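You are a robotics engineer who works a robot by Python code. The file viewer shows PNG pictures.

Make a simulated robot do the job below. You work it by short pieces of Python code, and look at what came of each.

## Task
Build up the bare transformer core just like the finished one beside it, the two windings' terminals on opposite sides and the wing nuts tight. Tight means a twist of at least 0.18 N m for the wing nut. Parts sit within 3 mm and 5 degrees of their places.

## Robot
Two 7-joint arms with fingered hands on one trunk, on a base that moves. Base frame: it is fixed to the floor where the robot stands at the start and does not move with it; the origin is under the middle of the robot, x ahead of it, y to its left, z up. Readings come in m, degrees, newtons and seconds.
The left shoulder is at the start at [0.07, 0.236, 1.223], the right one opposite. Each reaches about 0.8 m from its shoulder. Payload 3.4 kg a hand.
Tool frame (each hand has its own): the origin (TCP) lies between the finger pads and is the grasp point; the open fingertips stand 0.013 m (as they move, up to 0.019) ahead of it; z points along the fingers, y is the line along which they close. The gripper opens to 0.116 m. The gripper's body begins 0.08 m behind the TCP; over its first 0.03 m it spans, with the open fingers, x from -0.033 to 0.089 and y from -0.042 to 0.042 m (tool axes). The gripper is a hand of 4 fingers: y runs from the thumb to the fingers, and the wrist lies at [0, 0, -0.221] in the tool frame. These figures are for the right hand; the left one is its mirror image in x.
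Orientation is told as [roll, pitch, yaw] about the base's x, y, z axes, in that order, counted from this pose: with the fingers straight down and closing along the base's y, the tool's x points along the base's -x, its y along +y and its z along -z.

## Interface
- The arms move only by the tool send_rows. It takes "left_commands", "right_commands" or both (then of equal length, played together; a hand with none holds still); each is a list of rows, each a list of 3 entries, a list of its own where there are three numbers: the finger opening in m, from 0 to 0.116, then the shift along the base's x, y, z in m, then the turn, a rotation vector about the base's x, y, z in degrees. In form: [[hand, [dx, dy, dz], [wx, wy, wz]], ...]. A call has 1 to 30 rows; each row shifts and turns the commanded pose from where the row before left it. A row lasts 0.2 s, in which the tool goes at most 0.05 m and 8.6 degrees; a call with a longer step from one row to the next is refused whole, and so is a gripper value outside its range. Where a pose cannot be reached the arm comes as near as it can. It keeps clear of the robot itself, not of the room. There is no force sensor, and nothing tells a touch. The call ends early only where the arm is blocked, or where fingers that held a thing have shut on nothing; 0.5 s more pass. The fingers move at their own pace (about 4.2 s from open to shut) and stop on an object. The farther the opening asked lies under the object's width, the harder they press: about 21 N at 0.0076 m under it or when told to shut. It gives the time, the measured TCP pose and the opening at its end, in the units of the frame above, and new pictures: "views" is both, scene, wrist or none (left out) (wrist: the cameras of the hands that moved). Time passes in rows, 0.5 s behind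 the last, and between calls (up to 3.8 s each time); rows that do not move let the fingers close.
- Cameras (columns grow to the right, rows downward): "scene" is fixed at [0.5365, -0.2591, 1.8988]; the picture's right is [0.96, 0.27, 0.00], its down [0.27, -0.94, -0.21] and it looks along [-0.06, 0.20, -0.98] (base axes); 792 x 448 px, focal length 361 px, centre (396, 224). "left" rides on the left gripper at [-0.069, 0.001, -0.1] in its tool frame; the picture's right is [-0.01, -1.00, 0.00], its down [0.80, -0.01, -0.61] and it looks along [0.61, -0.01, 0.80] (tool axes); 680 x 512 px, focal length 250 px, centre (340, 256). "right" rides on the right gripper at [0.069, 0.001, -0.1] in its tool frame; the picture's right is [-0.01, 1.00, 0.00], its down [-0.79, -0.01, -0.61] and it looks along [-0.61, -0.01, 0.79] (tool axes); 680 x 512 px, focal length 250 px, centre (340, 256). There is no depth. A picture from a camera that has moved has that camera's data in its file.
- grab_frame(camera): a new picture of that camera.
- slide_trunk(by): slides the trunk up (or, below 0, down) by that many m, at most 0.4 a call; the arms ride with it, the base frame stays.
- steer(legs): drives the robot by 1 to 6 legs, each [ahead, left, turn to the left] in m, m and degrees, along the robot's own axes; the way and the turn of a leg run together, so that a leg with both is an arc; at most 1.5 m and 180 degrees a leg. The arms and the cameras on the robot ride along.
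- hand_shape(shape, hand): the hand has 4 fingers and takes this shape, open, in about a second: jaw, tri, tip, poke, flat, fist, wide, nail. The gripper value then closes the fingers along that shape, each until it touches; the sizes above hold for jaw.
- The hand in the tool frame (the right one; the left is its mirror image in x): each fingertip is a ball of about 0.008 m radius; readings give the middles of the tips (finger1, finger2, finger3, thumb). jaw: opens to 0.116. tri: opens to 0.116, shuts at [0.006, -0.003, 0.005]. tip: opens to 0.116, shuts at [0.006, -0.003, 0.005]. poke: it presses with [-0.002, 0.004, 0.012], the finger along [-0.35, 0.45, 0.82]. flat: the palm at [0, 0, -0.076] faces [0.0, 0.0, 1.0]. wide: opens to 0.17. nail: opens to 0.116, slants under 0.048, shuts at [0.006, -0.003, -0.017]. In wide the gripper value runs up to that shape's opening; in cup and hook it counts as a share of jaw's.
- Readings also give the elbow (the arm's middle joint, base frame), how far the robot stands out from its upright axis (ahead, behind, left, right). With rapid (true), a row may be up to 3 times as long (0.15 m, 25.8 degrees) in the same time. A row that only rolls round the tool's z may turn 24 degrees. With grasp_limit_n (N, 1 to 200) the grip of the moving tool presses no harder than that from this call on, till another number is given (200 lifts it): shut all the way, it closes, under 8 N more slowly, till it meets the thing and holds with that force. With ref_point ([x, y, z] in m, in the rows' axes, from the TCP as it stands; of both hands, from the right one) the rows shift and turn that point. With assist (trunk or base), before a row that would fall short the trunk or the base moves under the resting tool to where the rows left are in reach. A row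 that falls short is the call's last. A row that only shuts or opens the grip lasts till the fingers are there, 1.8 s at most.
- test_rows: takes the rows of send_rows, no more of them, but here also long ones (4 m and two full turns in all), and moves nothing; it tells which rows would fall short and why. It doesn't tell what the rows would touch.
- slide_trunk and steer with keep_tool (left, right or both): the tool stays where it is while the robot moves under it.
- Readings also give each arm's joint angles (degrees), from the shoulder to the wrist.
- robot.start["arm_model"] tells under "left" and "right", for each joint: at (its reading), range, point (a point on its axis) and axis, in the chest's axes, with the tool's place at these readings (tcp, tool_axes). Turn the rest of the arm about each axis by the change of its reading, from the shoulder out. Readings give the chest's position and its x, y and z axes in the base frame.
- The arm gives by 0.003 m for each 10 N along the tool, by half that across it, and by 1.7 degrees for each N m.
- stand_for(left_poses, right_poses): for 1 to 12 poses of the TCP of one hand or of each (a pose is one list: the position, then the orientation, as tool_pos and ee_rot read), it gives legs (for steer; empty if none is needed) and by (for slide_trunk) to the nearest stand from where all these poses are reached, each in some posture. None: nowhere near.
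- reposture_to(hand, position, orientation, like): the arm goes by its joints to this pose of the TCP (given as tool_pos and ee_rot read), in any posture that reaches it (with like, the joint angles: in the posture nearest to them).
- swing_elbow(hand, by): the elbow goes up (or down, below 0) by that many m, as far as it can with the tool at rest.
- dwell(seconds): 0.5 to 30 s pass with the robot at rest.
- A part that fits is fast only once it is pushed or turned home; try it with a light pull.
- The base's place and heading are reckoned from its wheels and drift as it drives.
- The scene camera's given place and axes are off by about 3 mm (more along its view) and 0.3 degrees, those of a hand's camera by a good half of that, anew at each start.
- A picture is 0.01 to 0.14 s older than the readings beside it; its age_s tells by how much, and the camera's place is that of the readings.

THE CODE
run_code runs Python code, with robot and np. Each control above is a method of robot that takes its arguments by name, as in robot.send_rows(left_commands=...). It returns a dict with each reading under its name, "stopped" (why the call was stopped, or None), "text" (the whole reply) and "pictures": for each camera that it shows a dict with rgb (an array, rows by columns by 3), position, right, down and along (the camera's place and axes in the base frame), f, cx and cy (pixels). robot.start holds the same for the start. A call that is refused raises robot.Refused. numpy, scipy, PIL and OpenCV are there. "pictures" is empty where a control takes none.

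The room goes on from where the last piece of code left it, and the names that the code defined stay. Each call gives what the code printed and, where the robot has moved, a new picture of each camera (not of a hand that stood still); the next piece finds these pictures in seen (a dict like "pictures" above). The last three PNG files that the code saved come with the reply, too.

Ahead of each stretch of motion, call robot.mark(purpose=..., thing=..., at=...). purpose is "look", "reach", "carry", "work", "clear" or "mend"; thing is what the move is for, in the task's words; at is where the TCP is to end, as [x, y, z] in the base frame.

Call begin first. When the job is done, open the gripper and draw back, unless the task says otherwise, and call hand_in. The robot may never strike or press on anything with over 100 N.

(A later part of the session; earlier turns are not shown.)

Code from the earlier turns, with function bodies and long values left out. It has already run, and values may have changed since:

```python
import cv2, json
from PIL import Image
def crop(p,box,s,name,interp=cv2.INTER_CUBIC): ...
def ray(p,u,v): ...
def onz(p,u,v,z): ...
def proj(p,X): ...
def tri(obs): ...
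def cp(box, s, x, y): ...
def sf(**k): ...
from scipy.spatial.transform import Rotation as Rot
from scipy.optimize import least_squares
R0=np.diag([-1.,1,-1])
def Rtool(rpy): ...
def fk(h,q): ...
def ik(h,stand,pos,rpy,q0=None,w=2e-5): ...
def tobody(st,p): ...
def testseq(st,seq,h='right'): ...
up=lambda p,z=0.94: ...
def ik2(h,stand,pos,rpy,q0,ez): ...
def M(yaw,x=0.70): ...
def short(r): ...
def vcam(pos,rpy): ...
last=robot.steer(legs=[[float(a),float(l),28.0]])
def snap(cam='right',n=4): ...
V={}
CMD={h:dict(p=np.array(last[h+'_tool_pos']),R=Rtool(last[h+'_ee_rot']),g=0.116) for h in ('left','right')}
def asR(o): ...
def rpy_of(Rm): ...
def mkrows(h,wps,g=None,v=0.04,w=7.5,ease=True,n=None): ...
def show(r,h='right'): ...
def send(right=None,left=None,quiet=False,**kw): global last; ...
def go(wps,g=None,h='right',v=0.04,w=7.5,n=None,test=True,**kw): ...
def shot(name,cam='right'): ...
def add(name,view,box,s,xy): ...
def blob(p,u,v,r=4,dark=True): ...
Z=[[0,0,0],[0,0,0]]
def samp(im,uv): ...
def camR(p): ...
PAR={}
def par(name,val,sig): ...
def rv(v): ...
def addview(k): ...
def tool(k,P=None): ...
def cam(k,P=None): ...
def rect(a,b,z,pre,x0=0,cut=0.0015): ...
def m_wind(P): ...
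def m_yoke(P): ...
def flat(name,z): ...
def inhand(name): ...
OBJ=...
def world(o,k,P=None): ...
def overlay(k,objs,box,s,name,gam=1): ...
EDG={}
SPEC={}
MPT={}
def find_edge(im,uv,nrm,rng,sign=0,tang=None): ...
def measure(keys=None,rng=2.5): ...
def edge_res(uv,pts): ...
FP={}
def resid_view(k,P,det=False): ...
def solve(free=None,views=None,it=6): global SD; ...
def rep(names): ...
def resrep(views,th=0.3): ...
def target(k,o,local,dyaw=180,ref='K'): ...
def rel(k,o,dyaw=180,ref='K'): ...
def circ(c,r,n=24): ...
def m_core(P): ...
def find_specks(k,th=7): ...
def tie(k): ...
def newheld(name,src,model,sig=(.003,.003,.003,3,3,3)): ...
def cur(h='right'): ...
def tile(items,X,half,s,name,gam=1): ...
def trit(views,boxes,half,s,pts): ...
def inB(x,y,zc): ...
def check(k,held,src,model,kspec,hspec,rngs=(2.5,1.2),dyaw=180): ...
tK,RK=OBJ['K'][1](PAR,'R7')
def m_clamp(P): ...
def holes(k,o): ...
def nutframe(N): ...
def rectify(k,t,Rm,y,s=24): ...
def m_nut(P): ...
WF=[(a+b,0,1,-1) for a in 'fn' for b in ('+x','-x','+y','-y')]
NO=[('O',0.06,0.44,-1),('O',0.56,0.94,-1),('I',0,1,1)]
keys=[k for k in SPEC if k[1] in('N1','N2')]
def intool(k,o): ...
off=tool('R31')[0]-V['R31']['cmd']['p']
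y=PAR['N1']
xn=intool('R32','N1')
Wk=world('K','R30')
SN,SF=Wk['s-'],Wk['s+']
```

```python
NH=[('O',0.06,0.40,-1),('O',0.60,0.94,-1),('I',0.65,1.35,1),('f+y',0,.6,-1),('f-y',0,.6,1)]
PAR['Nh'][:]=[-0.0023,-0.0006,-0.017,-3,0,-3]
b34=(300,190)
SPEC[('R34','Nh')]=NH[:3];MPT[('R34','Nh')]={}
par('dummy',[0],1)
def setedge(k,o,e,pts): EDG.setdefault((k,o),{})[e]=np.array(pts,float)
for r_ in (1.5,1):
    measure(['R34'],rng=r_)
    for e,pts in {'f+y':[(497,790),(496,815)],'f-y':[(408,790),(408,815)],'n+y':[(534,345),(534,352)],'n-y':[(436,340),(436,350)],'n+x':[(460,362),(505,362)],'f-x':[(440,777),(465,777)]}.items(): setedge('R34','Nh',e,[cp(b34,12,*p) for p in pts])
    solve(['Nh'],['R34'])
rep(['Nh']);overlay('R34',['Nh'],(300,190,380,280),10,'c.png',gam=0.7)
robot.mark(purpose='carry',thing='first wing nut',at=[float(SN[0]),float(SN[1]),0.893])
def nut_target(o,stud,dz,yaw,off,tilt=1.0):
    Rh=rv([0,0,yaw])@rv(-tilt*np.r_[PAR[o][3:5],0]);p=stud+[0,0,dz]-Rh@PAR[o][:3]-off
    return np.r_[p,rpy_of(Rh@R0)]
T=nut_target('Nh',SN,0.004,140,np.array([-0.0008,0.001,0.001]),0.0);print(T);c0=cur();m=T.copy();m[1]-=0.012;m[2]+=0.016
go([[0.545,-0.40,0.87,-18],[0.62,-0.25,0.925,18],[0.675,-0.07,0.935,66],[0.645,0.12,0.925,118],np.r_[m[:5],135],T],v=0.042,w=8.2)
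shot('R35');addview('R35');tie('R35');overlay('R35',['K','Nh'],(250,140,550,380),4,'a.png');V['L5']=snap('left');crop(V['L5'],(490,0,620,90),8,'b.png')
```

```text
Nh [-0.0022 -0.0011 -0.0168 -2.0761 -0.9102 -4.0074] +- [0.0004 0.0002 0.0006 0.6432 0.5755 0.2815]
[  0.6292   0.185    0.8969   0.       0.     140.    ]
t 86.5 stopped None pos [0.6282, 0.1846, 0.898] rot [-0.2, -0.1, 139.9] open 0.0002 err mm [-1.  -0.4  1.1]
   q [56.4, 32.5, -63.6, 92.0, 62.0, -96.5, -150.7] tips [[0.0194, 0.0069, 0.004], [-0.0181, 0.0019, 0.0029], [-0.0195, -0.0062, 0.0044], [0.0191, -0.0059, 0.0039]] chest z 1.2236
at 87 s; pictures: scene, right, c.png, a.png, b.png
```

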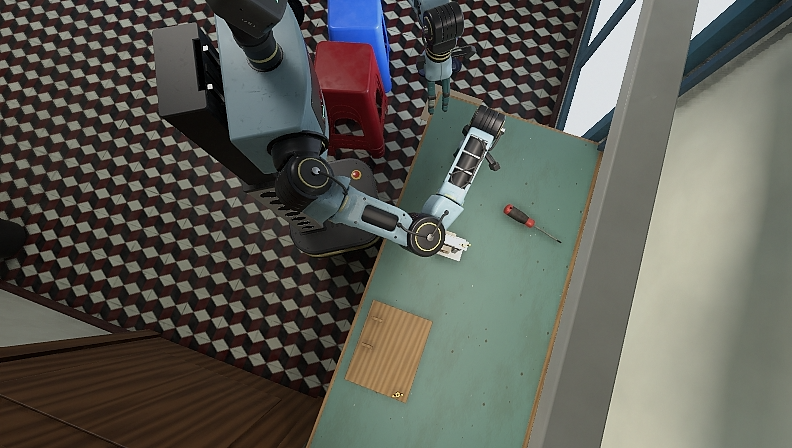

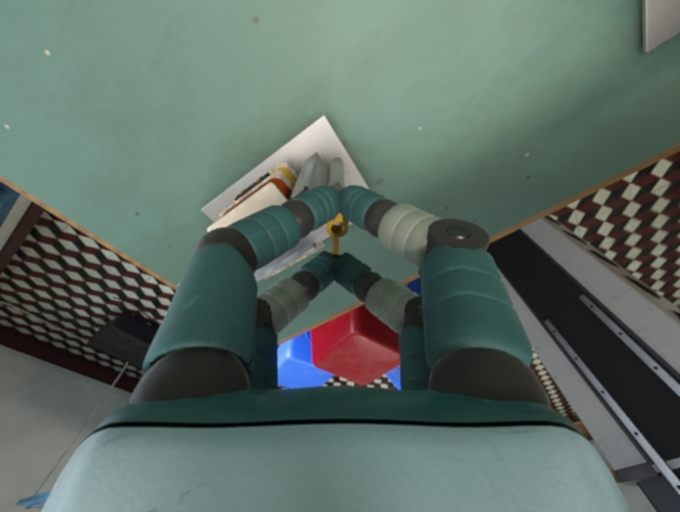

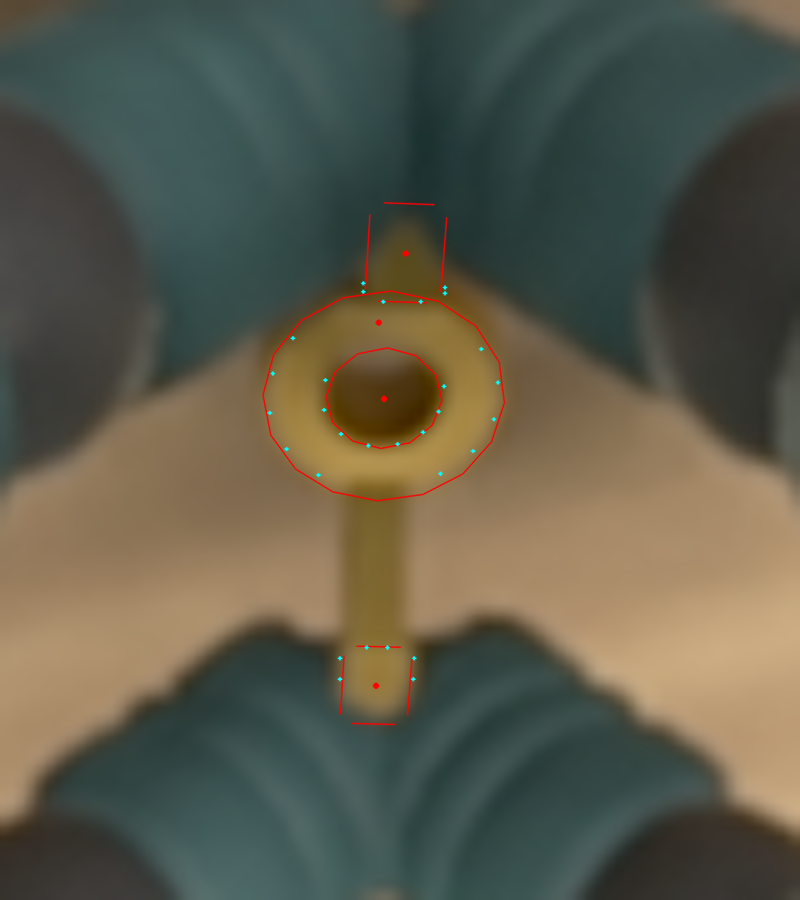

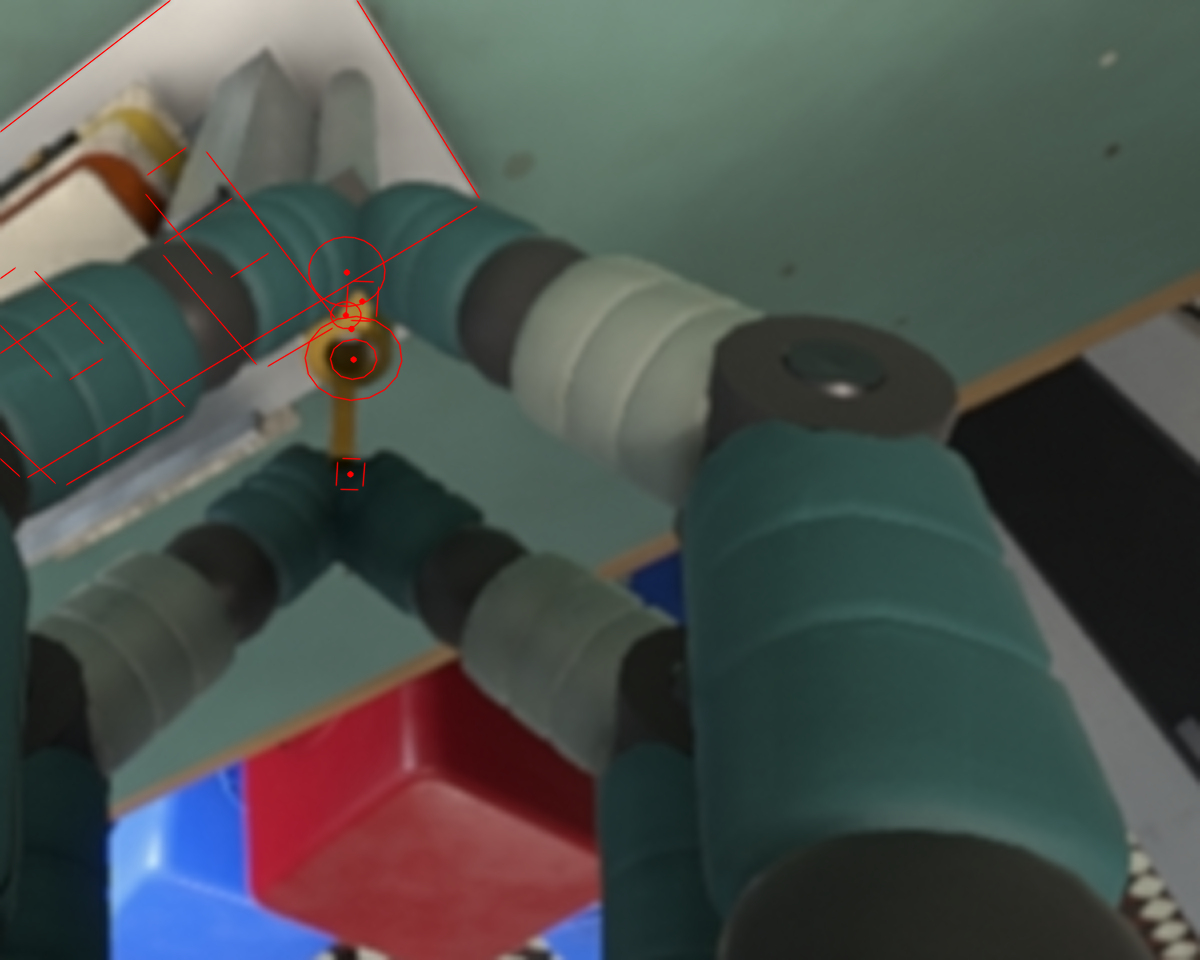

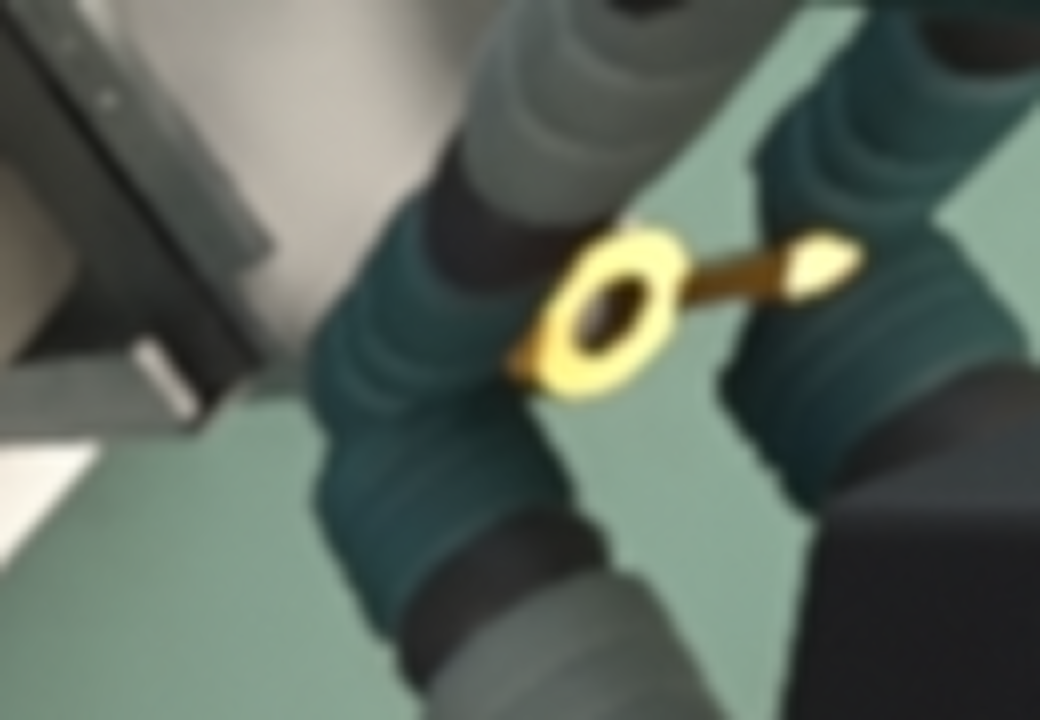

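```python
SPEC[('R35','K')]=[('p-y',0,1),('p-x',0,.9)]
for r_ in (2.5,1.2):
    measure(['R35'],rng=r_);solve(['vR35'],['R35'])
rep(['vR35']);resrep(['R35'])
shot('R35b');print(np.abs(V['R35b']['rgb']-V['R35']['rgb'])[210:270,320:360].max())
crop(V['R35b'],(300,190,380,280),12,'b.png')
im=cv2.resize(V['R35b']['rgb'][190:280,300:380],None,fx=12,fy=12,interpolation=cv2.INTER_CUBIC).clip(0,255);Image.fromarray((255*(im/255)**0.6).astype(np.uint8)).save('b.png')
# left camera against the core
Lc=V['L3'];bl=(390,0)
pc=tK+RK@[-PAR['dK'][6],PAR['dK'][7],0]
for X,uv in ((SN,(1162,271)),(Wk['q-'],(1089,282)),(pc,(606,600))): print(proj(Lc,X)-cp(bl,7,*uv))
print(V['L3']['position'],V['L5']['position'],last['clock'])
for k in ('L3','L5'): print([np.round(s[:2],2) for s in find_specks(k)])
```

```text
vR35 [-0.0004  0.0001  0.0001  0.0504 -0.0186  0.0294] +- [0.0002 0.0001 0.0002 0.0542 0.0489 0.0329]
R35 [('K:p-y', 0.58), ('sp35:', [-1.6, -0.1]), ('sp36:', [-1.6, -0.2]), ('sp13:', [0.7, -2.4])]
2.75
[-3.9712  0.9842]
[-3.9016  0.6467]
[-3.2747  0.5872]
[0.5367 0.3248 1.1395] [0.5348 0.3268 1.1385] 86.5
[array([264.78,  32.25]), array([252.2 ,  36.11]), array([346.93,  41.72]), array([313.16,  63.75]), array([371.15,  98.55]), array([518.4 , 101.28]), array([449.65, 108.43]), array([462.57, 153.05]), array([500.33, 177.24])]
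[array([265.3 ,  32.34]), array([252.63,  36.2 ]), array([347.38,  41.9 ]), array([313.55,  63.86]), array([371.62,  98.66]), array([518.71, 101.39]), array([449.98, 108.55]), array([500.52, 177.26])]
at 87 s; pictures: b.png
```

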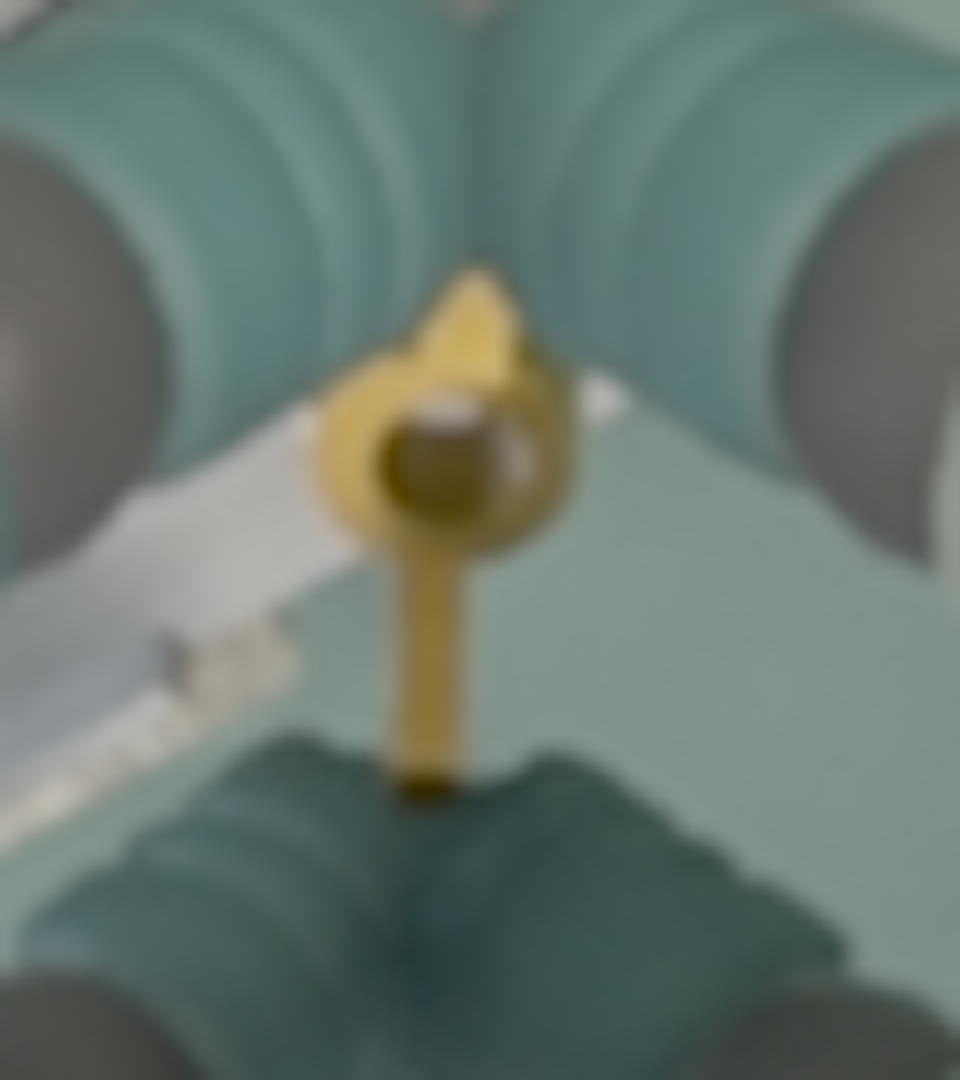

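```python
import time;t0=time.time()
for kk in [('R34','Nh')]: EDG.pop(kk,None);SPEC.pop(kk,None);MPT.pop(kk,None)
print(solve(it=5),time.time()-t0);rep(['ext','intr','zt','zb','zk','K','dK','vR35']);resrep(['R35'])
tK,RK=OBJ['K'][1](PAR,'R7');Wk=world('K','R30');SN,SF=Wk['s-'],Wk['s+'];pc=tK+RK@[-PAR['dK'][6],PAR['dK'][7],0]
def fitleft(k,extra):
    p=V[k];Rc=camR(p);obs=list(extra)
    for u,v,dk in find_specks(k):
        ds=[(np.linalg.norm(proj(p,np.r_[PAR[n],PAR['zt']])-[u,v]),n) for n in FP];e,n=min(ds)
        if e<5: obs.append((np.r_[PAR[n],PAR['zt']],(u,v)))
    def mk(x):
        A_=rv(x[3:])@Rc;return dict(position=p['position']+x[:3]/1000,right=A_[:,0],down=A_[:,1],along=A_[:,2],f=250.4,cx=340,cy=256)
    s=least_squares(lambda x:np.r_[np.concatenate([(proj(mk(x),X)-uv)/0.25 for X,uv in obs]),x[:3]/2,x[3:]/0.25],np.zeros(6),loss='soft_l1')
    print('left fit',s.x.round(2),(s.fun[:-6]*0.25).round(1));return mk(s.x)
sh=np.array([0.3,0.1])
LC=fitleft('L5',[(SN,cp(bl,7,1162,271)+sh),(Wk['q-'],cp(bl,7,1089,282)+sh),(pc,cp(bl,7,606,600)+sh)])
bl5=(490,0)
def fitnut(k,o,Lim,Lcam,rman,lman,lspec,rspec,sig=(3,3,1.5,8,8,8)):
    x0=PAR[o].copy()*[1000,1000,1000,1,1,1];x=x0.copy();c=cam(k)
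    def Wd(x):
        P=dict(PAR);P[o]=x/[1000,1000,1000,1,1,1];return world(o,k,P)
    for it,rng in enumerate((0,1.5,1.0)):
        W=Wd(x);meas=[(c,e,np.array(p)) for e,p in rman.items()]+[(Lcam,e,np.array(p)) for e,p in lman.items()]
        if rng:
            for cc,im,spec in ((c,V[k]['rgb'],rspec),(Lcam,Lim,lspec)):
                for e,t0,t1,sg in spec:
                    uv=proj(cc,W[e]);mid=(uv[1:]+uv[:-1])/2;d=np.diff(uv,axis=0);d/=np.linalg.norm(d,axis=1)[:,None];nn=np.c_[-d[:,1],d[:,0]];nn*=np.sign(((mid-uv[:-1].mean(0))*nn).sum(1))[:,None]
                    tt=(np.arange(len(mid))+.5)/len(mid);m=((tt-t0)%1)<=(t1-t0);yel=np.repeat((im[...,0]-im[...,2])[...,None],3,2) if e=='O' else im
                    pts=find_edge(yel,mid[m],nn[m],rng,sg,tang=[0.])
                    if len(pts): meas.append((cc,e,pts))
        def f(x):
            W=Wd(x);return np.concatenate([((proj(cc,W[e])-p[0]) if W[e].ndim==1 else edge_res(proj(cc,W[e]),p)/np.sqrt(max(1,len(p)/3)))/0.3 for cc,e,p in meas]+[(x-x0)/sig])
        s=least_squares(f,x,loss='soft_l1');x=s.x
    print('nut',x.round(2),'+-',np.sqrt(np.diag(np.linalg.inv(s.jac.T@s.jac))).round(2),'rms',np.sqrt(np.mean(s.fun**2))*0.3);PAR[o]=x/[1000,1000,1000,1,1,1]
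def overlayL(im,c,k,objs,box,s,name):
    x0,y0,x1,y1=box;im=cv2.resize(im[y0:y1,x0:x1].astype(np.float32),None,fx=s,fy=s,interpolation=cv2.INTER_CUBIC).clip(0,255).astype(np.uint8).copy()
    tp=lambda q:tuple(int(round(x)) for x in ((np.array(q)-[x0,y0])*s-0.5)*16)
    for o in objs:
        for e,X in world(o,k).items():
            if o=='K' and e[0] not in 'sS': continue
            uv=proj(c,X)
            if uv.ndim==1: cv2.circle(im,tp(uv),40,(255,0,0),-1,cv2.LINE_AA,4)
            else:
                for i in range(len(uv)-1): cv2.line(im,tp(uv[i]),tp(uv[i+1]),(255,0,0),1,cv2.LINE_AA,4)
    Image.fromarray(im).save(name)
rman={e:[cp(b34,12,*p) for p in ps] for e,ps in {'c':[(446,457)],'f+y':[(468,790)],'f-y':[(387,790)],'f-x':[(428,775)],'n+y':[(514,365)],'n-y':[(418,355)],'n+x':[(465,387)]}.items()}
lman={e:[cp(bl5,8,*p) for p in ps] for e,ps in {'c':[(611,313)],'n+x':[(783,272)]}.items()}
fitnut('R35','Nh',V['L5']['rgb'],LC,rman,lman,[('O',0,1,-1),('I',0,1,1)],[('O',0.06,0.4,-1),('O',0.6,0.94,-1),('I',0.65,1.1,1)])
def nutrel(k,o,stud):
    to,Ro=OBJ[o][1](PAR,k);print('nut bottom - stud top mm',((to-stud)*1000).round(2),'axis',Ro[:,2].round(3),'tilt',np.degrees(np.arccos(Ro[2,2])).round(1),'yaw',np.degrees(np.arctan2(Ro[1,0],Ro[0,0])).round(1))
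nutrel('R35','Nh',SN)
overlay('R35',['Nh'],(300,190,380,280),10,'a.png',gam=0.7);overlayL(V['L5']['rgb'],LC,'R35',['Nh','K'],(530,10,610,70),12,'b.png')
```

```text
783.8739512137962 6.465099573135376
ext [-0.0001 -0.0004  0.0001 -0.2042  0.0313  0.0465] +- [0.0002 0.0002 0.0005 0.0237 0.0396 0.0347]
intr [ 0.0062 -0.1266  0.1567] +- [0.0491 0.1359 0.2245]
zt [0.7793] +- [0.0005]
zb [0.7882] +- [0.0005]
zk [0.7832] +- [0.0006]
K [ 0.6384  0.2449 82.8884] +- [0.0001 0.0001 0.0434]
dK [0.016  0.014  0.0649 0.0322 0.049  0.0146 0.0717 0.0358 0.06   0.0939
 0.0811] +- [0.     0.     0.0004 0.0001 0.004  0.0009 0.0001 0.0001 0.0001 0.0004
 0.0004]
vR35 [-0.0003  0.0003  0.0001  0.0436  0.0038  0.0518] +- [0.0002 0.0002 0.0002 0.0545 0.0514 0.0404]
R35 []
left fit [-0.51  0.97  2.1   0.09 -0.02  0.09] [ 0.   0.2  0.  -0.1 -0.6  0.  -0.   0.  -0.  -0.1  0.  -0.   0.2 -0. ]
nut [ -3.07  -1.05 -17.67   0.62   5.34  -4.9 ] +- [0.17 0.18 0.15 0.87 0.83 0.47] rms 0.3510807901981224
nut bottom - stud top mm [-0.15 -1.02  3.6 ] axis [-0.063  0.066  0.996] tilt 5.2 yaw 135.0
at 87 s; pictures: a.png, b.png
```

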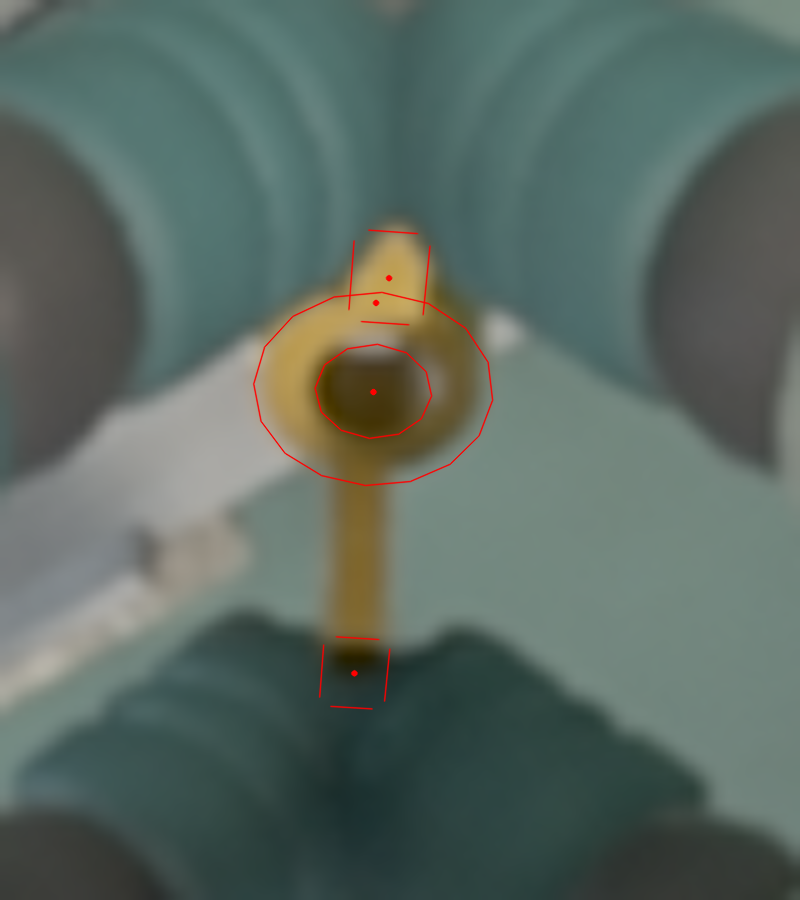

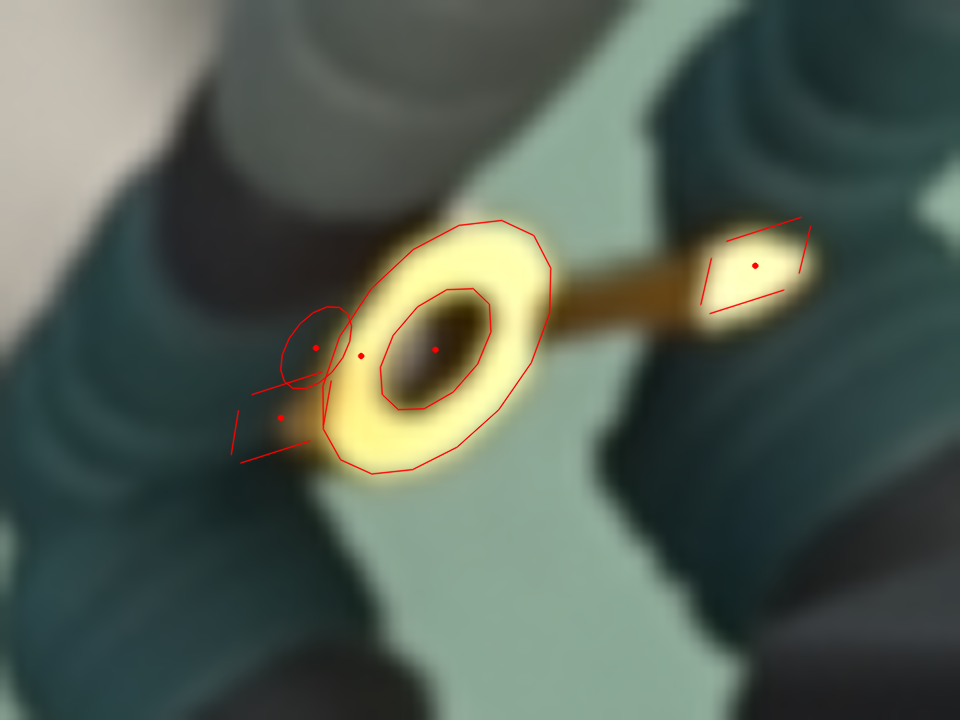

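```python
def nut_cmd(k,o,stud,dz,frac):
    to,Ro=OBJ[o][1](PAR,k);t,Rt=tool(k);ax=np.cross(Ro[:,2],[0,0,1]);dR=rv(np.degrees(ax)*frac);tn=stud+[0,0,dz]+dR@(t-to);c=V[k]['cmd']
    return np.r_[c['p']+tn-t,rpy_of(dR@c['R'])]
T=nut_cmd('R35','Nh',SN,0.0012,0.85);print(cur(),T)
go([T],n=3)
def look(k,l,kspec):
    shot(k);addview(k);tie(k);V[l]=snap('left');SPEC[(k,'K')]=kspec
    for r_ in (2.5,1.2):
        measure([k],rng=r_);solve(['v'+k],[k])
    rep(['v'+k]);resrep([k])
look('R36','L6',SPEC[('R35','K')]);nutrel('R36','Nh',SN)
def lshift(l,ref='L5'):
    a=find_specks(ref);b=find_specks(l);d=[np.array(y[:2])-x[:2] for x in a for y in b if np.hypot(x[0]-y[0],x[1]-y[1])<3 and x[0]>340];return np.median(d,0)
def lcam(l):
    s=lshift(l);c=dict(LC);c['cx']+=s[0];c['cy']+=s[1];return c
print(lshift('L6'))
overlay('R36',['Nh'],(300,190,380,280),12,'a.png',gam=0.6);overlayL(V['L6']['rgb'],lcam('L6'),'R36',['Nh','K'],(530,10,610,70),12,'b.png')
```

```text
[  0.6292   0.185    0.8969   0.       0.     140.    ] [  0.6303   0.185    0.8947  -0.504   -4.4237 140.0195]
t 87.8 stopped None pos [0.63, 0.1854, 0.8963] rot [-0.5, -4.6, 139.9] open 0.0002 err mm [-0.3  0.4  1.6]
   q [55.2, 33.6, -61.4, 90.5, 65.3, -94.3, -153.7] tips [[0.0194, 0.0069, 0.004], [-0.0187, 0.0013, 0.0018], [-0.0198, -0.0067, 0.0038], [0.0191, -0.0059, 0.0039]] chest z 1.2236
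vR36 [-0.0003  0.0004  0.0002  0.0285  0.0287  0.0054] +- [0.0001 0.0001 0.0001 0.0467 0.0456 0.0319]
R36 [('K:p-y', 0.55), ('sp40:', [-0.0, 0.8])]
nut bottom - stud top mm [1.02 0.16 1.32] axis [-0.005  0.013  1.   ] tilt 0.8 yaw 135.1
[-0.0044  0.0439]
at 88 s; pictures: scene, right, a.png, b.png
```

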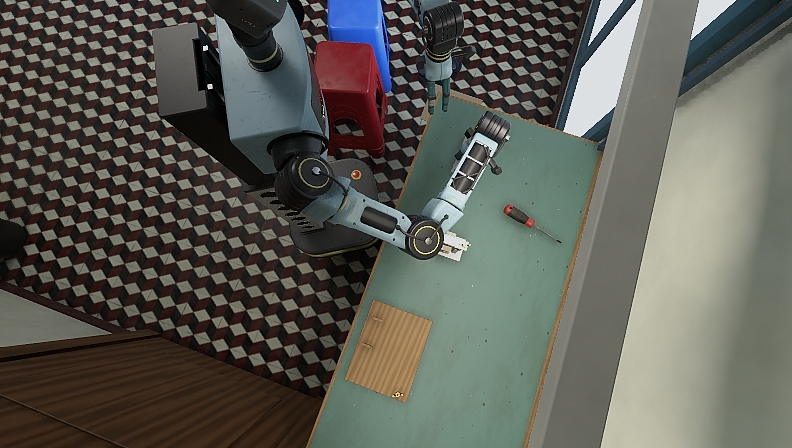

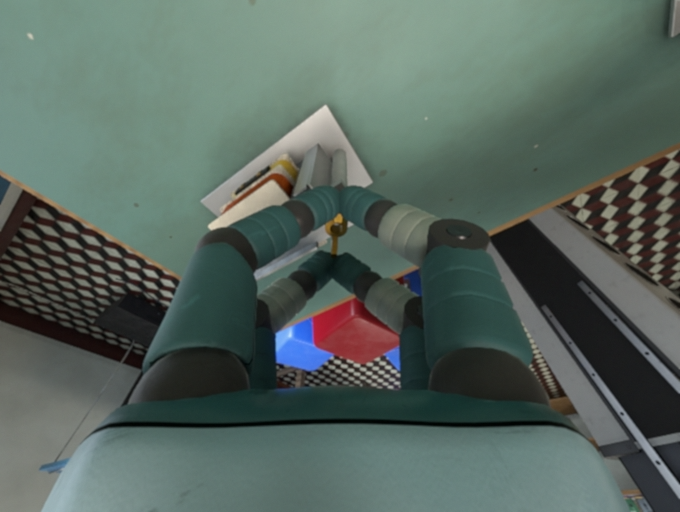

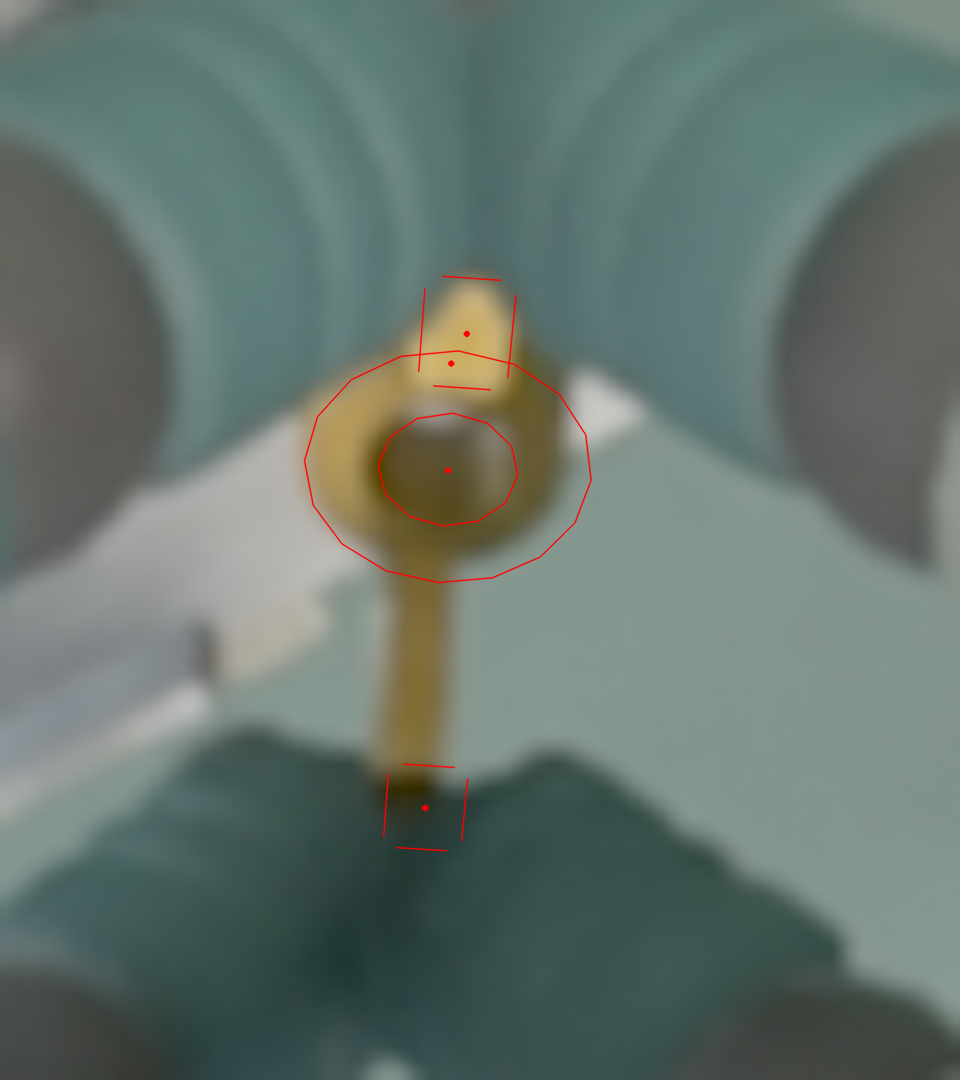

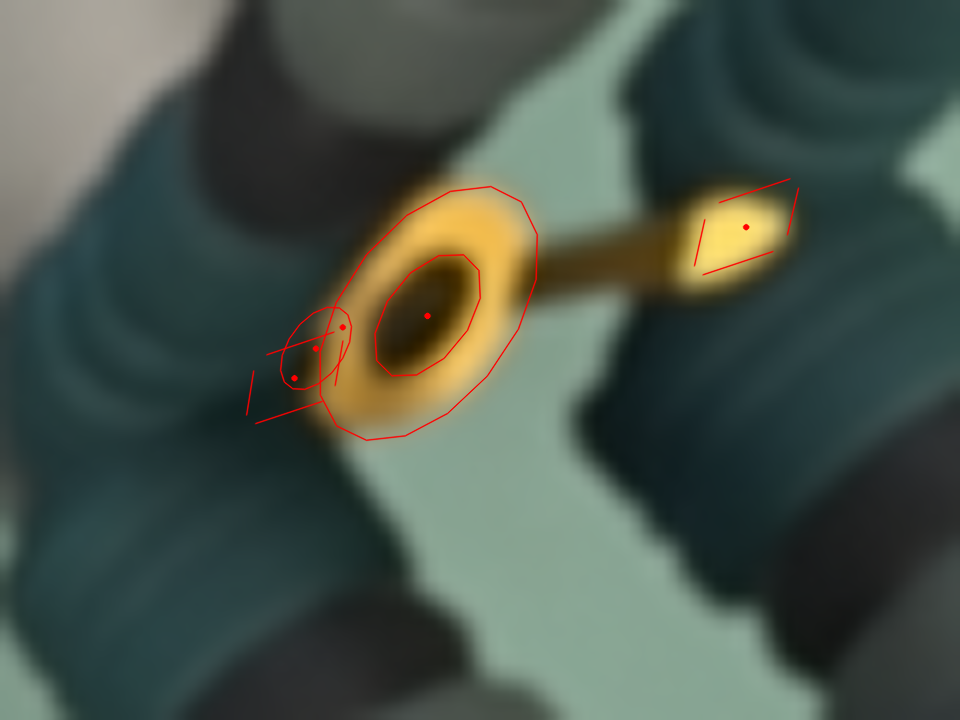

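```python
bl6=(530,10)
def man(b,s,d): return {e:[cp(b,s,*p) for p in ps] for e,ps in d.items()}
PAR['dN'][0]=0.0059
rman=man(b34,12,{'c':[(432,458)],'f+y':[(441,785)],'f-y':[(368,785)],'f-x':[(405,775)],'n+y':[(508,380)],'n-y':[(410,365)],'n+x':[(455,398)]})
lman=man(bl6,12,{'c':[(418,308)],'n+x':[(681,248)]})
fitnut('R36','Nh',V['L6']['rgb'],lcam('L6'),rman,lman,[('O',0,1,-1),('I',0,1,1)],[('O',0.06,0.4,-1),('O',0.6,0.94,-1)])
nutrel('R36','Nh',SN)
overlay('R36',['Nh'],(300,190,380,280),10,'a.png',gam=0.6);overlayL(V['L6']['rgb'],lcam('L6'),'R36',['Nh','K'],(530,10,610,70),12,'b.png')
```

```text
nut [ -3.62  -1.44 -18.46   0.89   9.17  -6.83] +- [0.15 0.19 0.12 1.03 0.71 0.63] rms 0.3686766570620717
nut bottom - stud top mm [1.64 0.16 0.49] axis [-0.049  0.063  0.997] tilt 4.6 yaw 133.1
at 88 s; pictures: a.png, b.png
```

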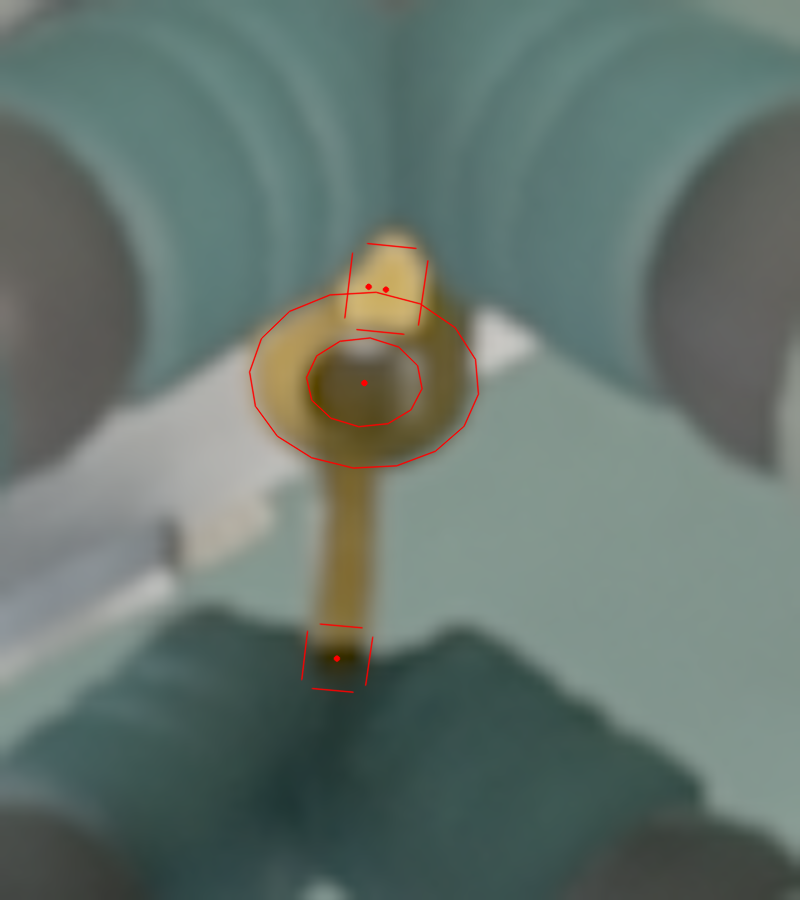

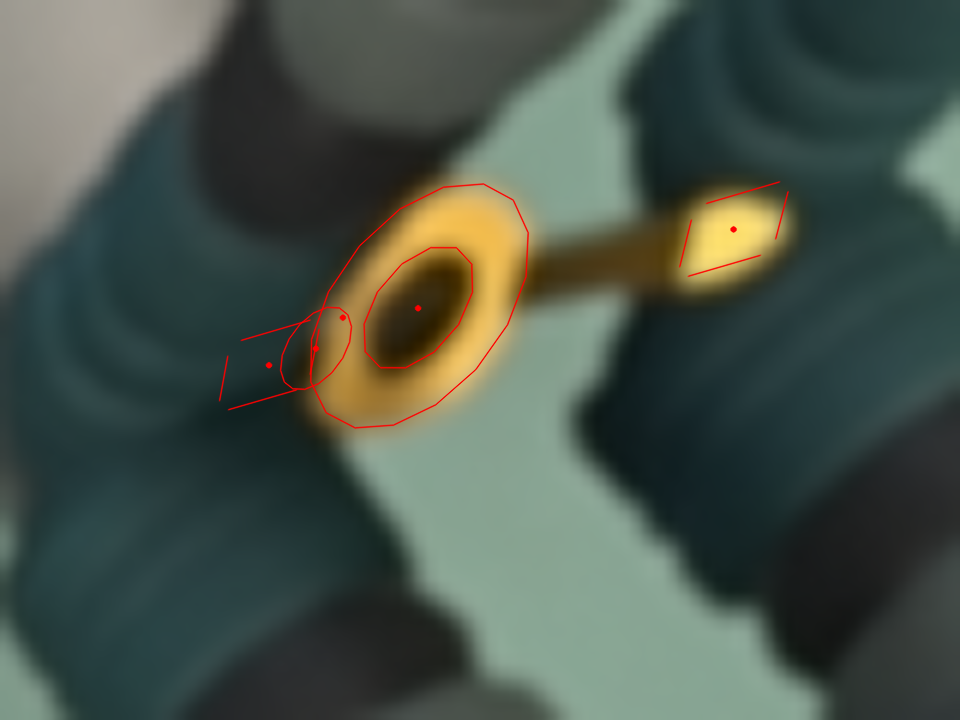

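```python
send(right=[[0.0,[-0.0021,-0.0001,0.0001],[0,0,0]],[0.0,[0,0,-0.0007],[0,0,0]],[0.0,[0,0,-0.0013],[0,0,0]]])
look('R37','L7',SPEC[('R35','K')]);nutrel('R37','Nh',SN)
overlay('R37',['Nh'],(300,190,380,280),12,'a.png',gam=0.6);overlayL(V['L7']['rgb'],lcam('L7'),'R37',['Nh','K'],(530,10,610,70),12,'b.png')
```

```text
t 89.0 stopped None pos [0.628, 0.1856, 0.895] rot [-0.6, -4.5, 139.9] open 0.0002 err mm [-0.2  0.7  2.2]
   q [54.8, 33.7, -61.6, 91.1, 65.0, -94.1, -153.3] tips [[0.0185, 0.006, 0.0037], [-0.0183, 0.0019, 0.0018], [-0.0195, -0.0071, 0.0048], [0.0191, -0.0059, 0.0039]] chest z 1.2236
vR37 [-0.0003  0.     -0.0002 -0.0142  0.0446  0.0419] +- [0.0001 0.0001 0.0001 0.0476 0.0456 0.0317]
R37 [('K:p-y', 0.47), ('sp40:', [0.1, 0.6])]
nut bottom - stud top mm [-0.96 -0.09 -1.09] axis [-0.051  0.064  0.997] tilt 4.7 yaw 133.1
at 89 s; pictures: scene, a.png, b.png
```

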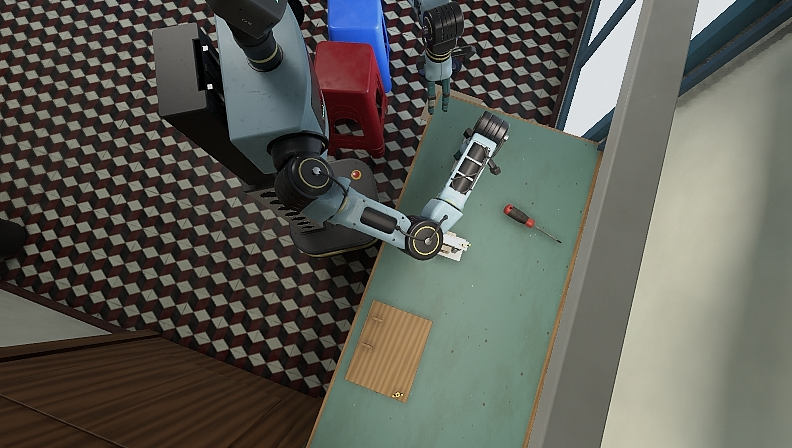

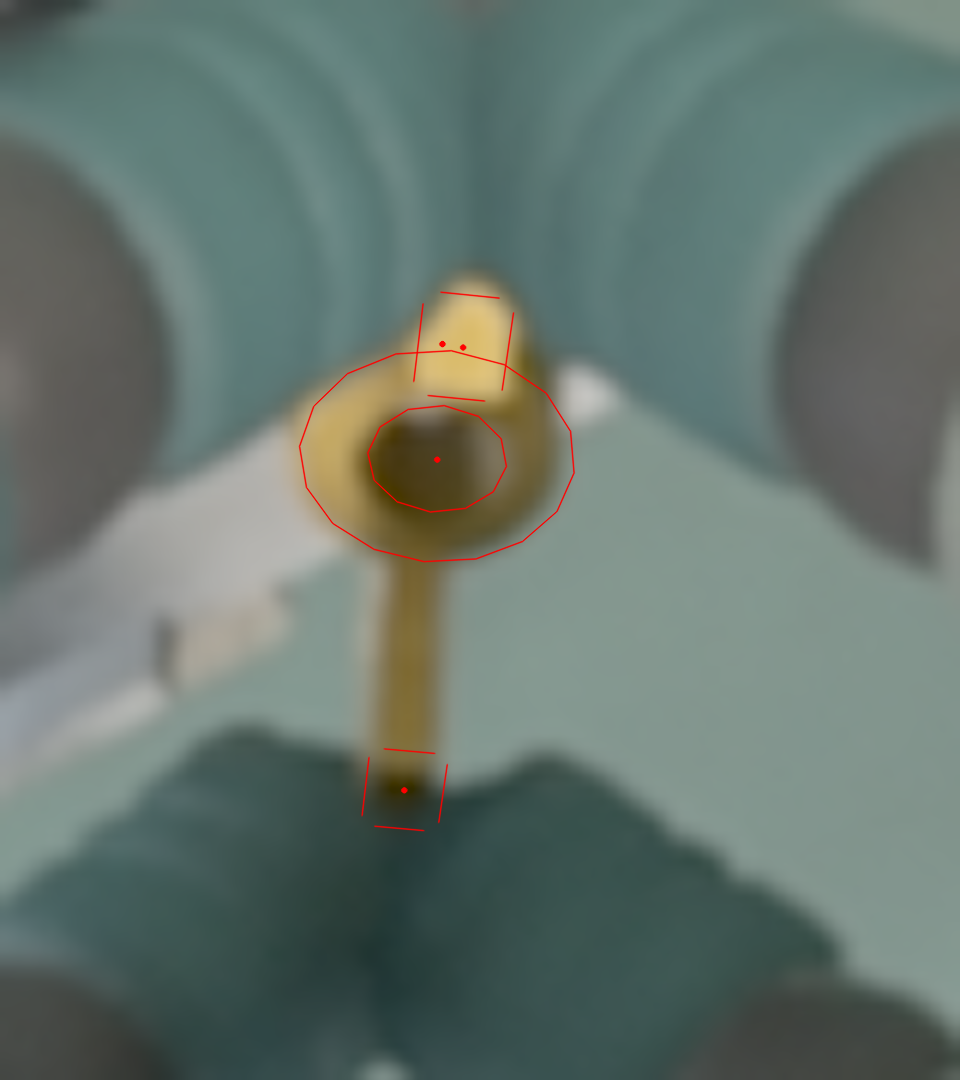

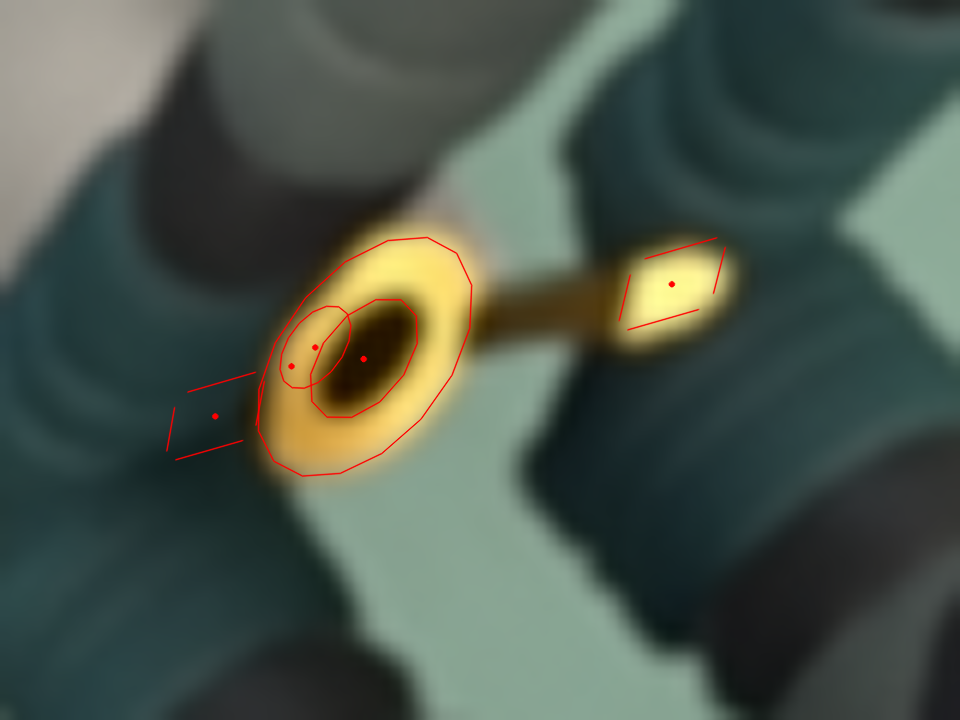

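```python
rman=man(b34,12,{'c':[(423,456)],'f+y':[(438,785)],'f-y':[(362,785)],'f-x':[(400,776)],'n+y':[(510,380)],'n-y':[(410,365)],'n+x':[(455,402)]})
lman=man(bl6,12,{'c':[(372,352)],'n+x':[(621,304)]})
fitnut('R37','Nh',V['L7']['rgb'],lcam('L7'),rman,lman,[('O',0,1,-1),('I',0,1,1)],[('O',0.06,0.4,-1),('O',0.6,0.94,-1)])
nutrel('R37','Nh',SN);print(tool('R37')[0]-V['R37']['cmd']['p'])
```

```text
nut [ -3.92  -2.12 -18.25  -1.4   10.09  -7.24] +- [0.16 0.19 0.13 1.07 0.73 0.62] rms 0.36282584493910747
nut bottom - stud top mm [-0.28  0.23 -0.9 ] axis [-0.089  0.046  0.995] tilt 5.8 yaw 132.5
[-0.0009  0.0005  0.0018]
at 89 s; pictures: none, as the robot has not moved
```

```python
robot.mark(purpose='work',thing='first wing nut',at=[float(SN[0]),float(SN[1]),0.886])
def orbit(C,steps,g,p=None):
    """steps: list of (rotvec deg, dz); turn about point C (commanded space)"""
    p=(CMD['right']['p'] if p is None else p).copy();C=np.array(C,float);rows=[]
    for w,dz in steps:
        q=C+rv(w)@(p-C)+[0,0,dz];rows.append([g,(q-p).tolist(),[float(a) for a in w]]);p=q;C[2]+=dz
    return rows
off=tool('R37')[0]-V['R37']['cmd']['p'];CN=SN-off+[0,0,-0.001]
to,Ro=OBJ['Nh'][1](PAR,'R37');ax=np.degrees(np.cross(Ro[:,2],[0,0,1]))*0.5
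rows=orbit(CN,[(ax/2,-0.0005)]*2+[([0,0,-4],0)]+[([0,0,-8.5],-0.00003)]*10,0.0)
print(robot.test_rows(right_commands=rows)['text'][:100])
send(right=rows)
shot('R38');addview('R38');tie('R38');V['L8']=snap('left');solve(['vR38'],['R38']);nutrel('R38','Nh',SN)
overlay('R38',['Nh'],(300,190,380,280),12,'a.png',gam=0.6);overlayL(V['L8']['rgb'],lcam('L8'),'R38',['Nh','K'],(500,0,620,90),8,'b.png')
```

```text
every row is in reach
right fingertips at the last pose, as now bent (base frame): [[0.615, 0.177, 0
t 92.3 stopped None pos [0.6299, 0.1853, 0.8921] rot [0.4, -7.2, 50.9] open 0.0002 err mm [-1.6 -2.3  0.5]
   q [44.6, 32.0, -51.7, 98.0, 50.7, -96.1, -64.6] tips [[0.0185, 0.006, 0.0037], [-0.0188, 0.0012, 0.0023], [-0.0195, -0.0071, 0.0048], [0.0187, -0.0052, 0.0033]] chest z 1.2231
nut bottom - stud top mm [-0.02 -0.94 -3.5 ] axis [0.028 0.044 0.999] tilt 3.0 yaw 43.6
at 92 s; pictures: scene, right, a.png, b.png
```

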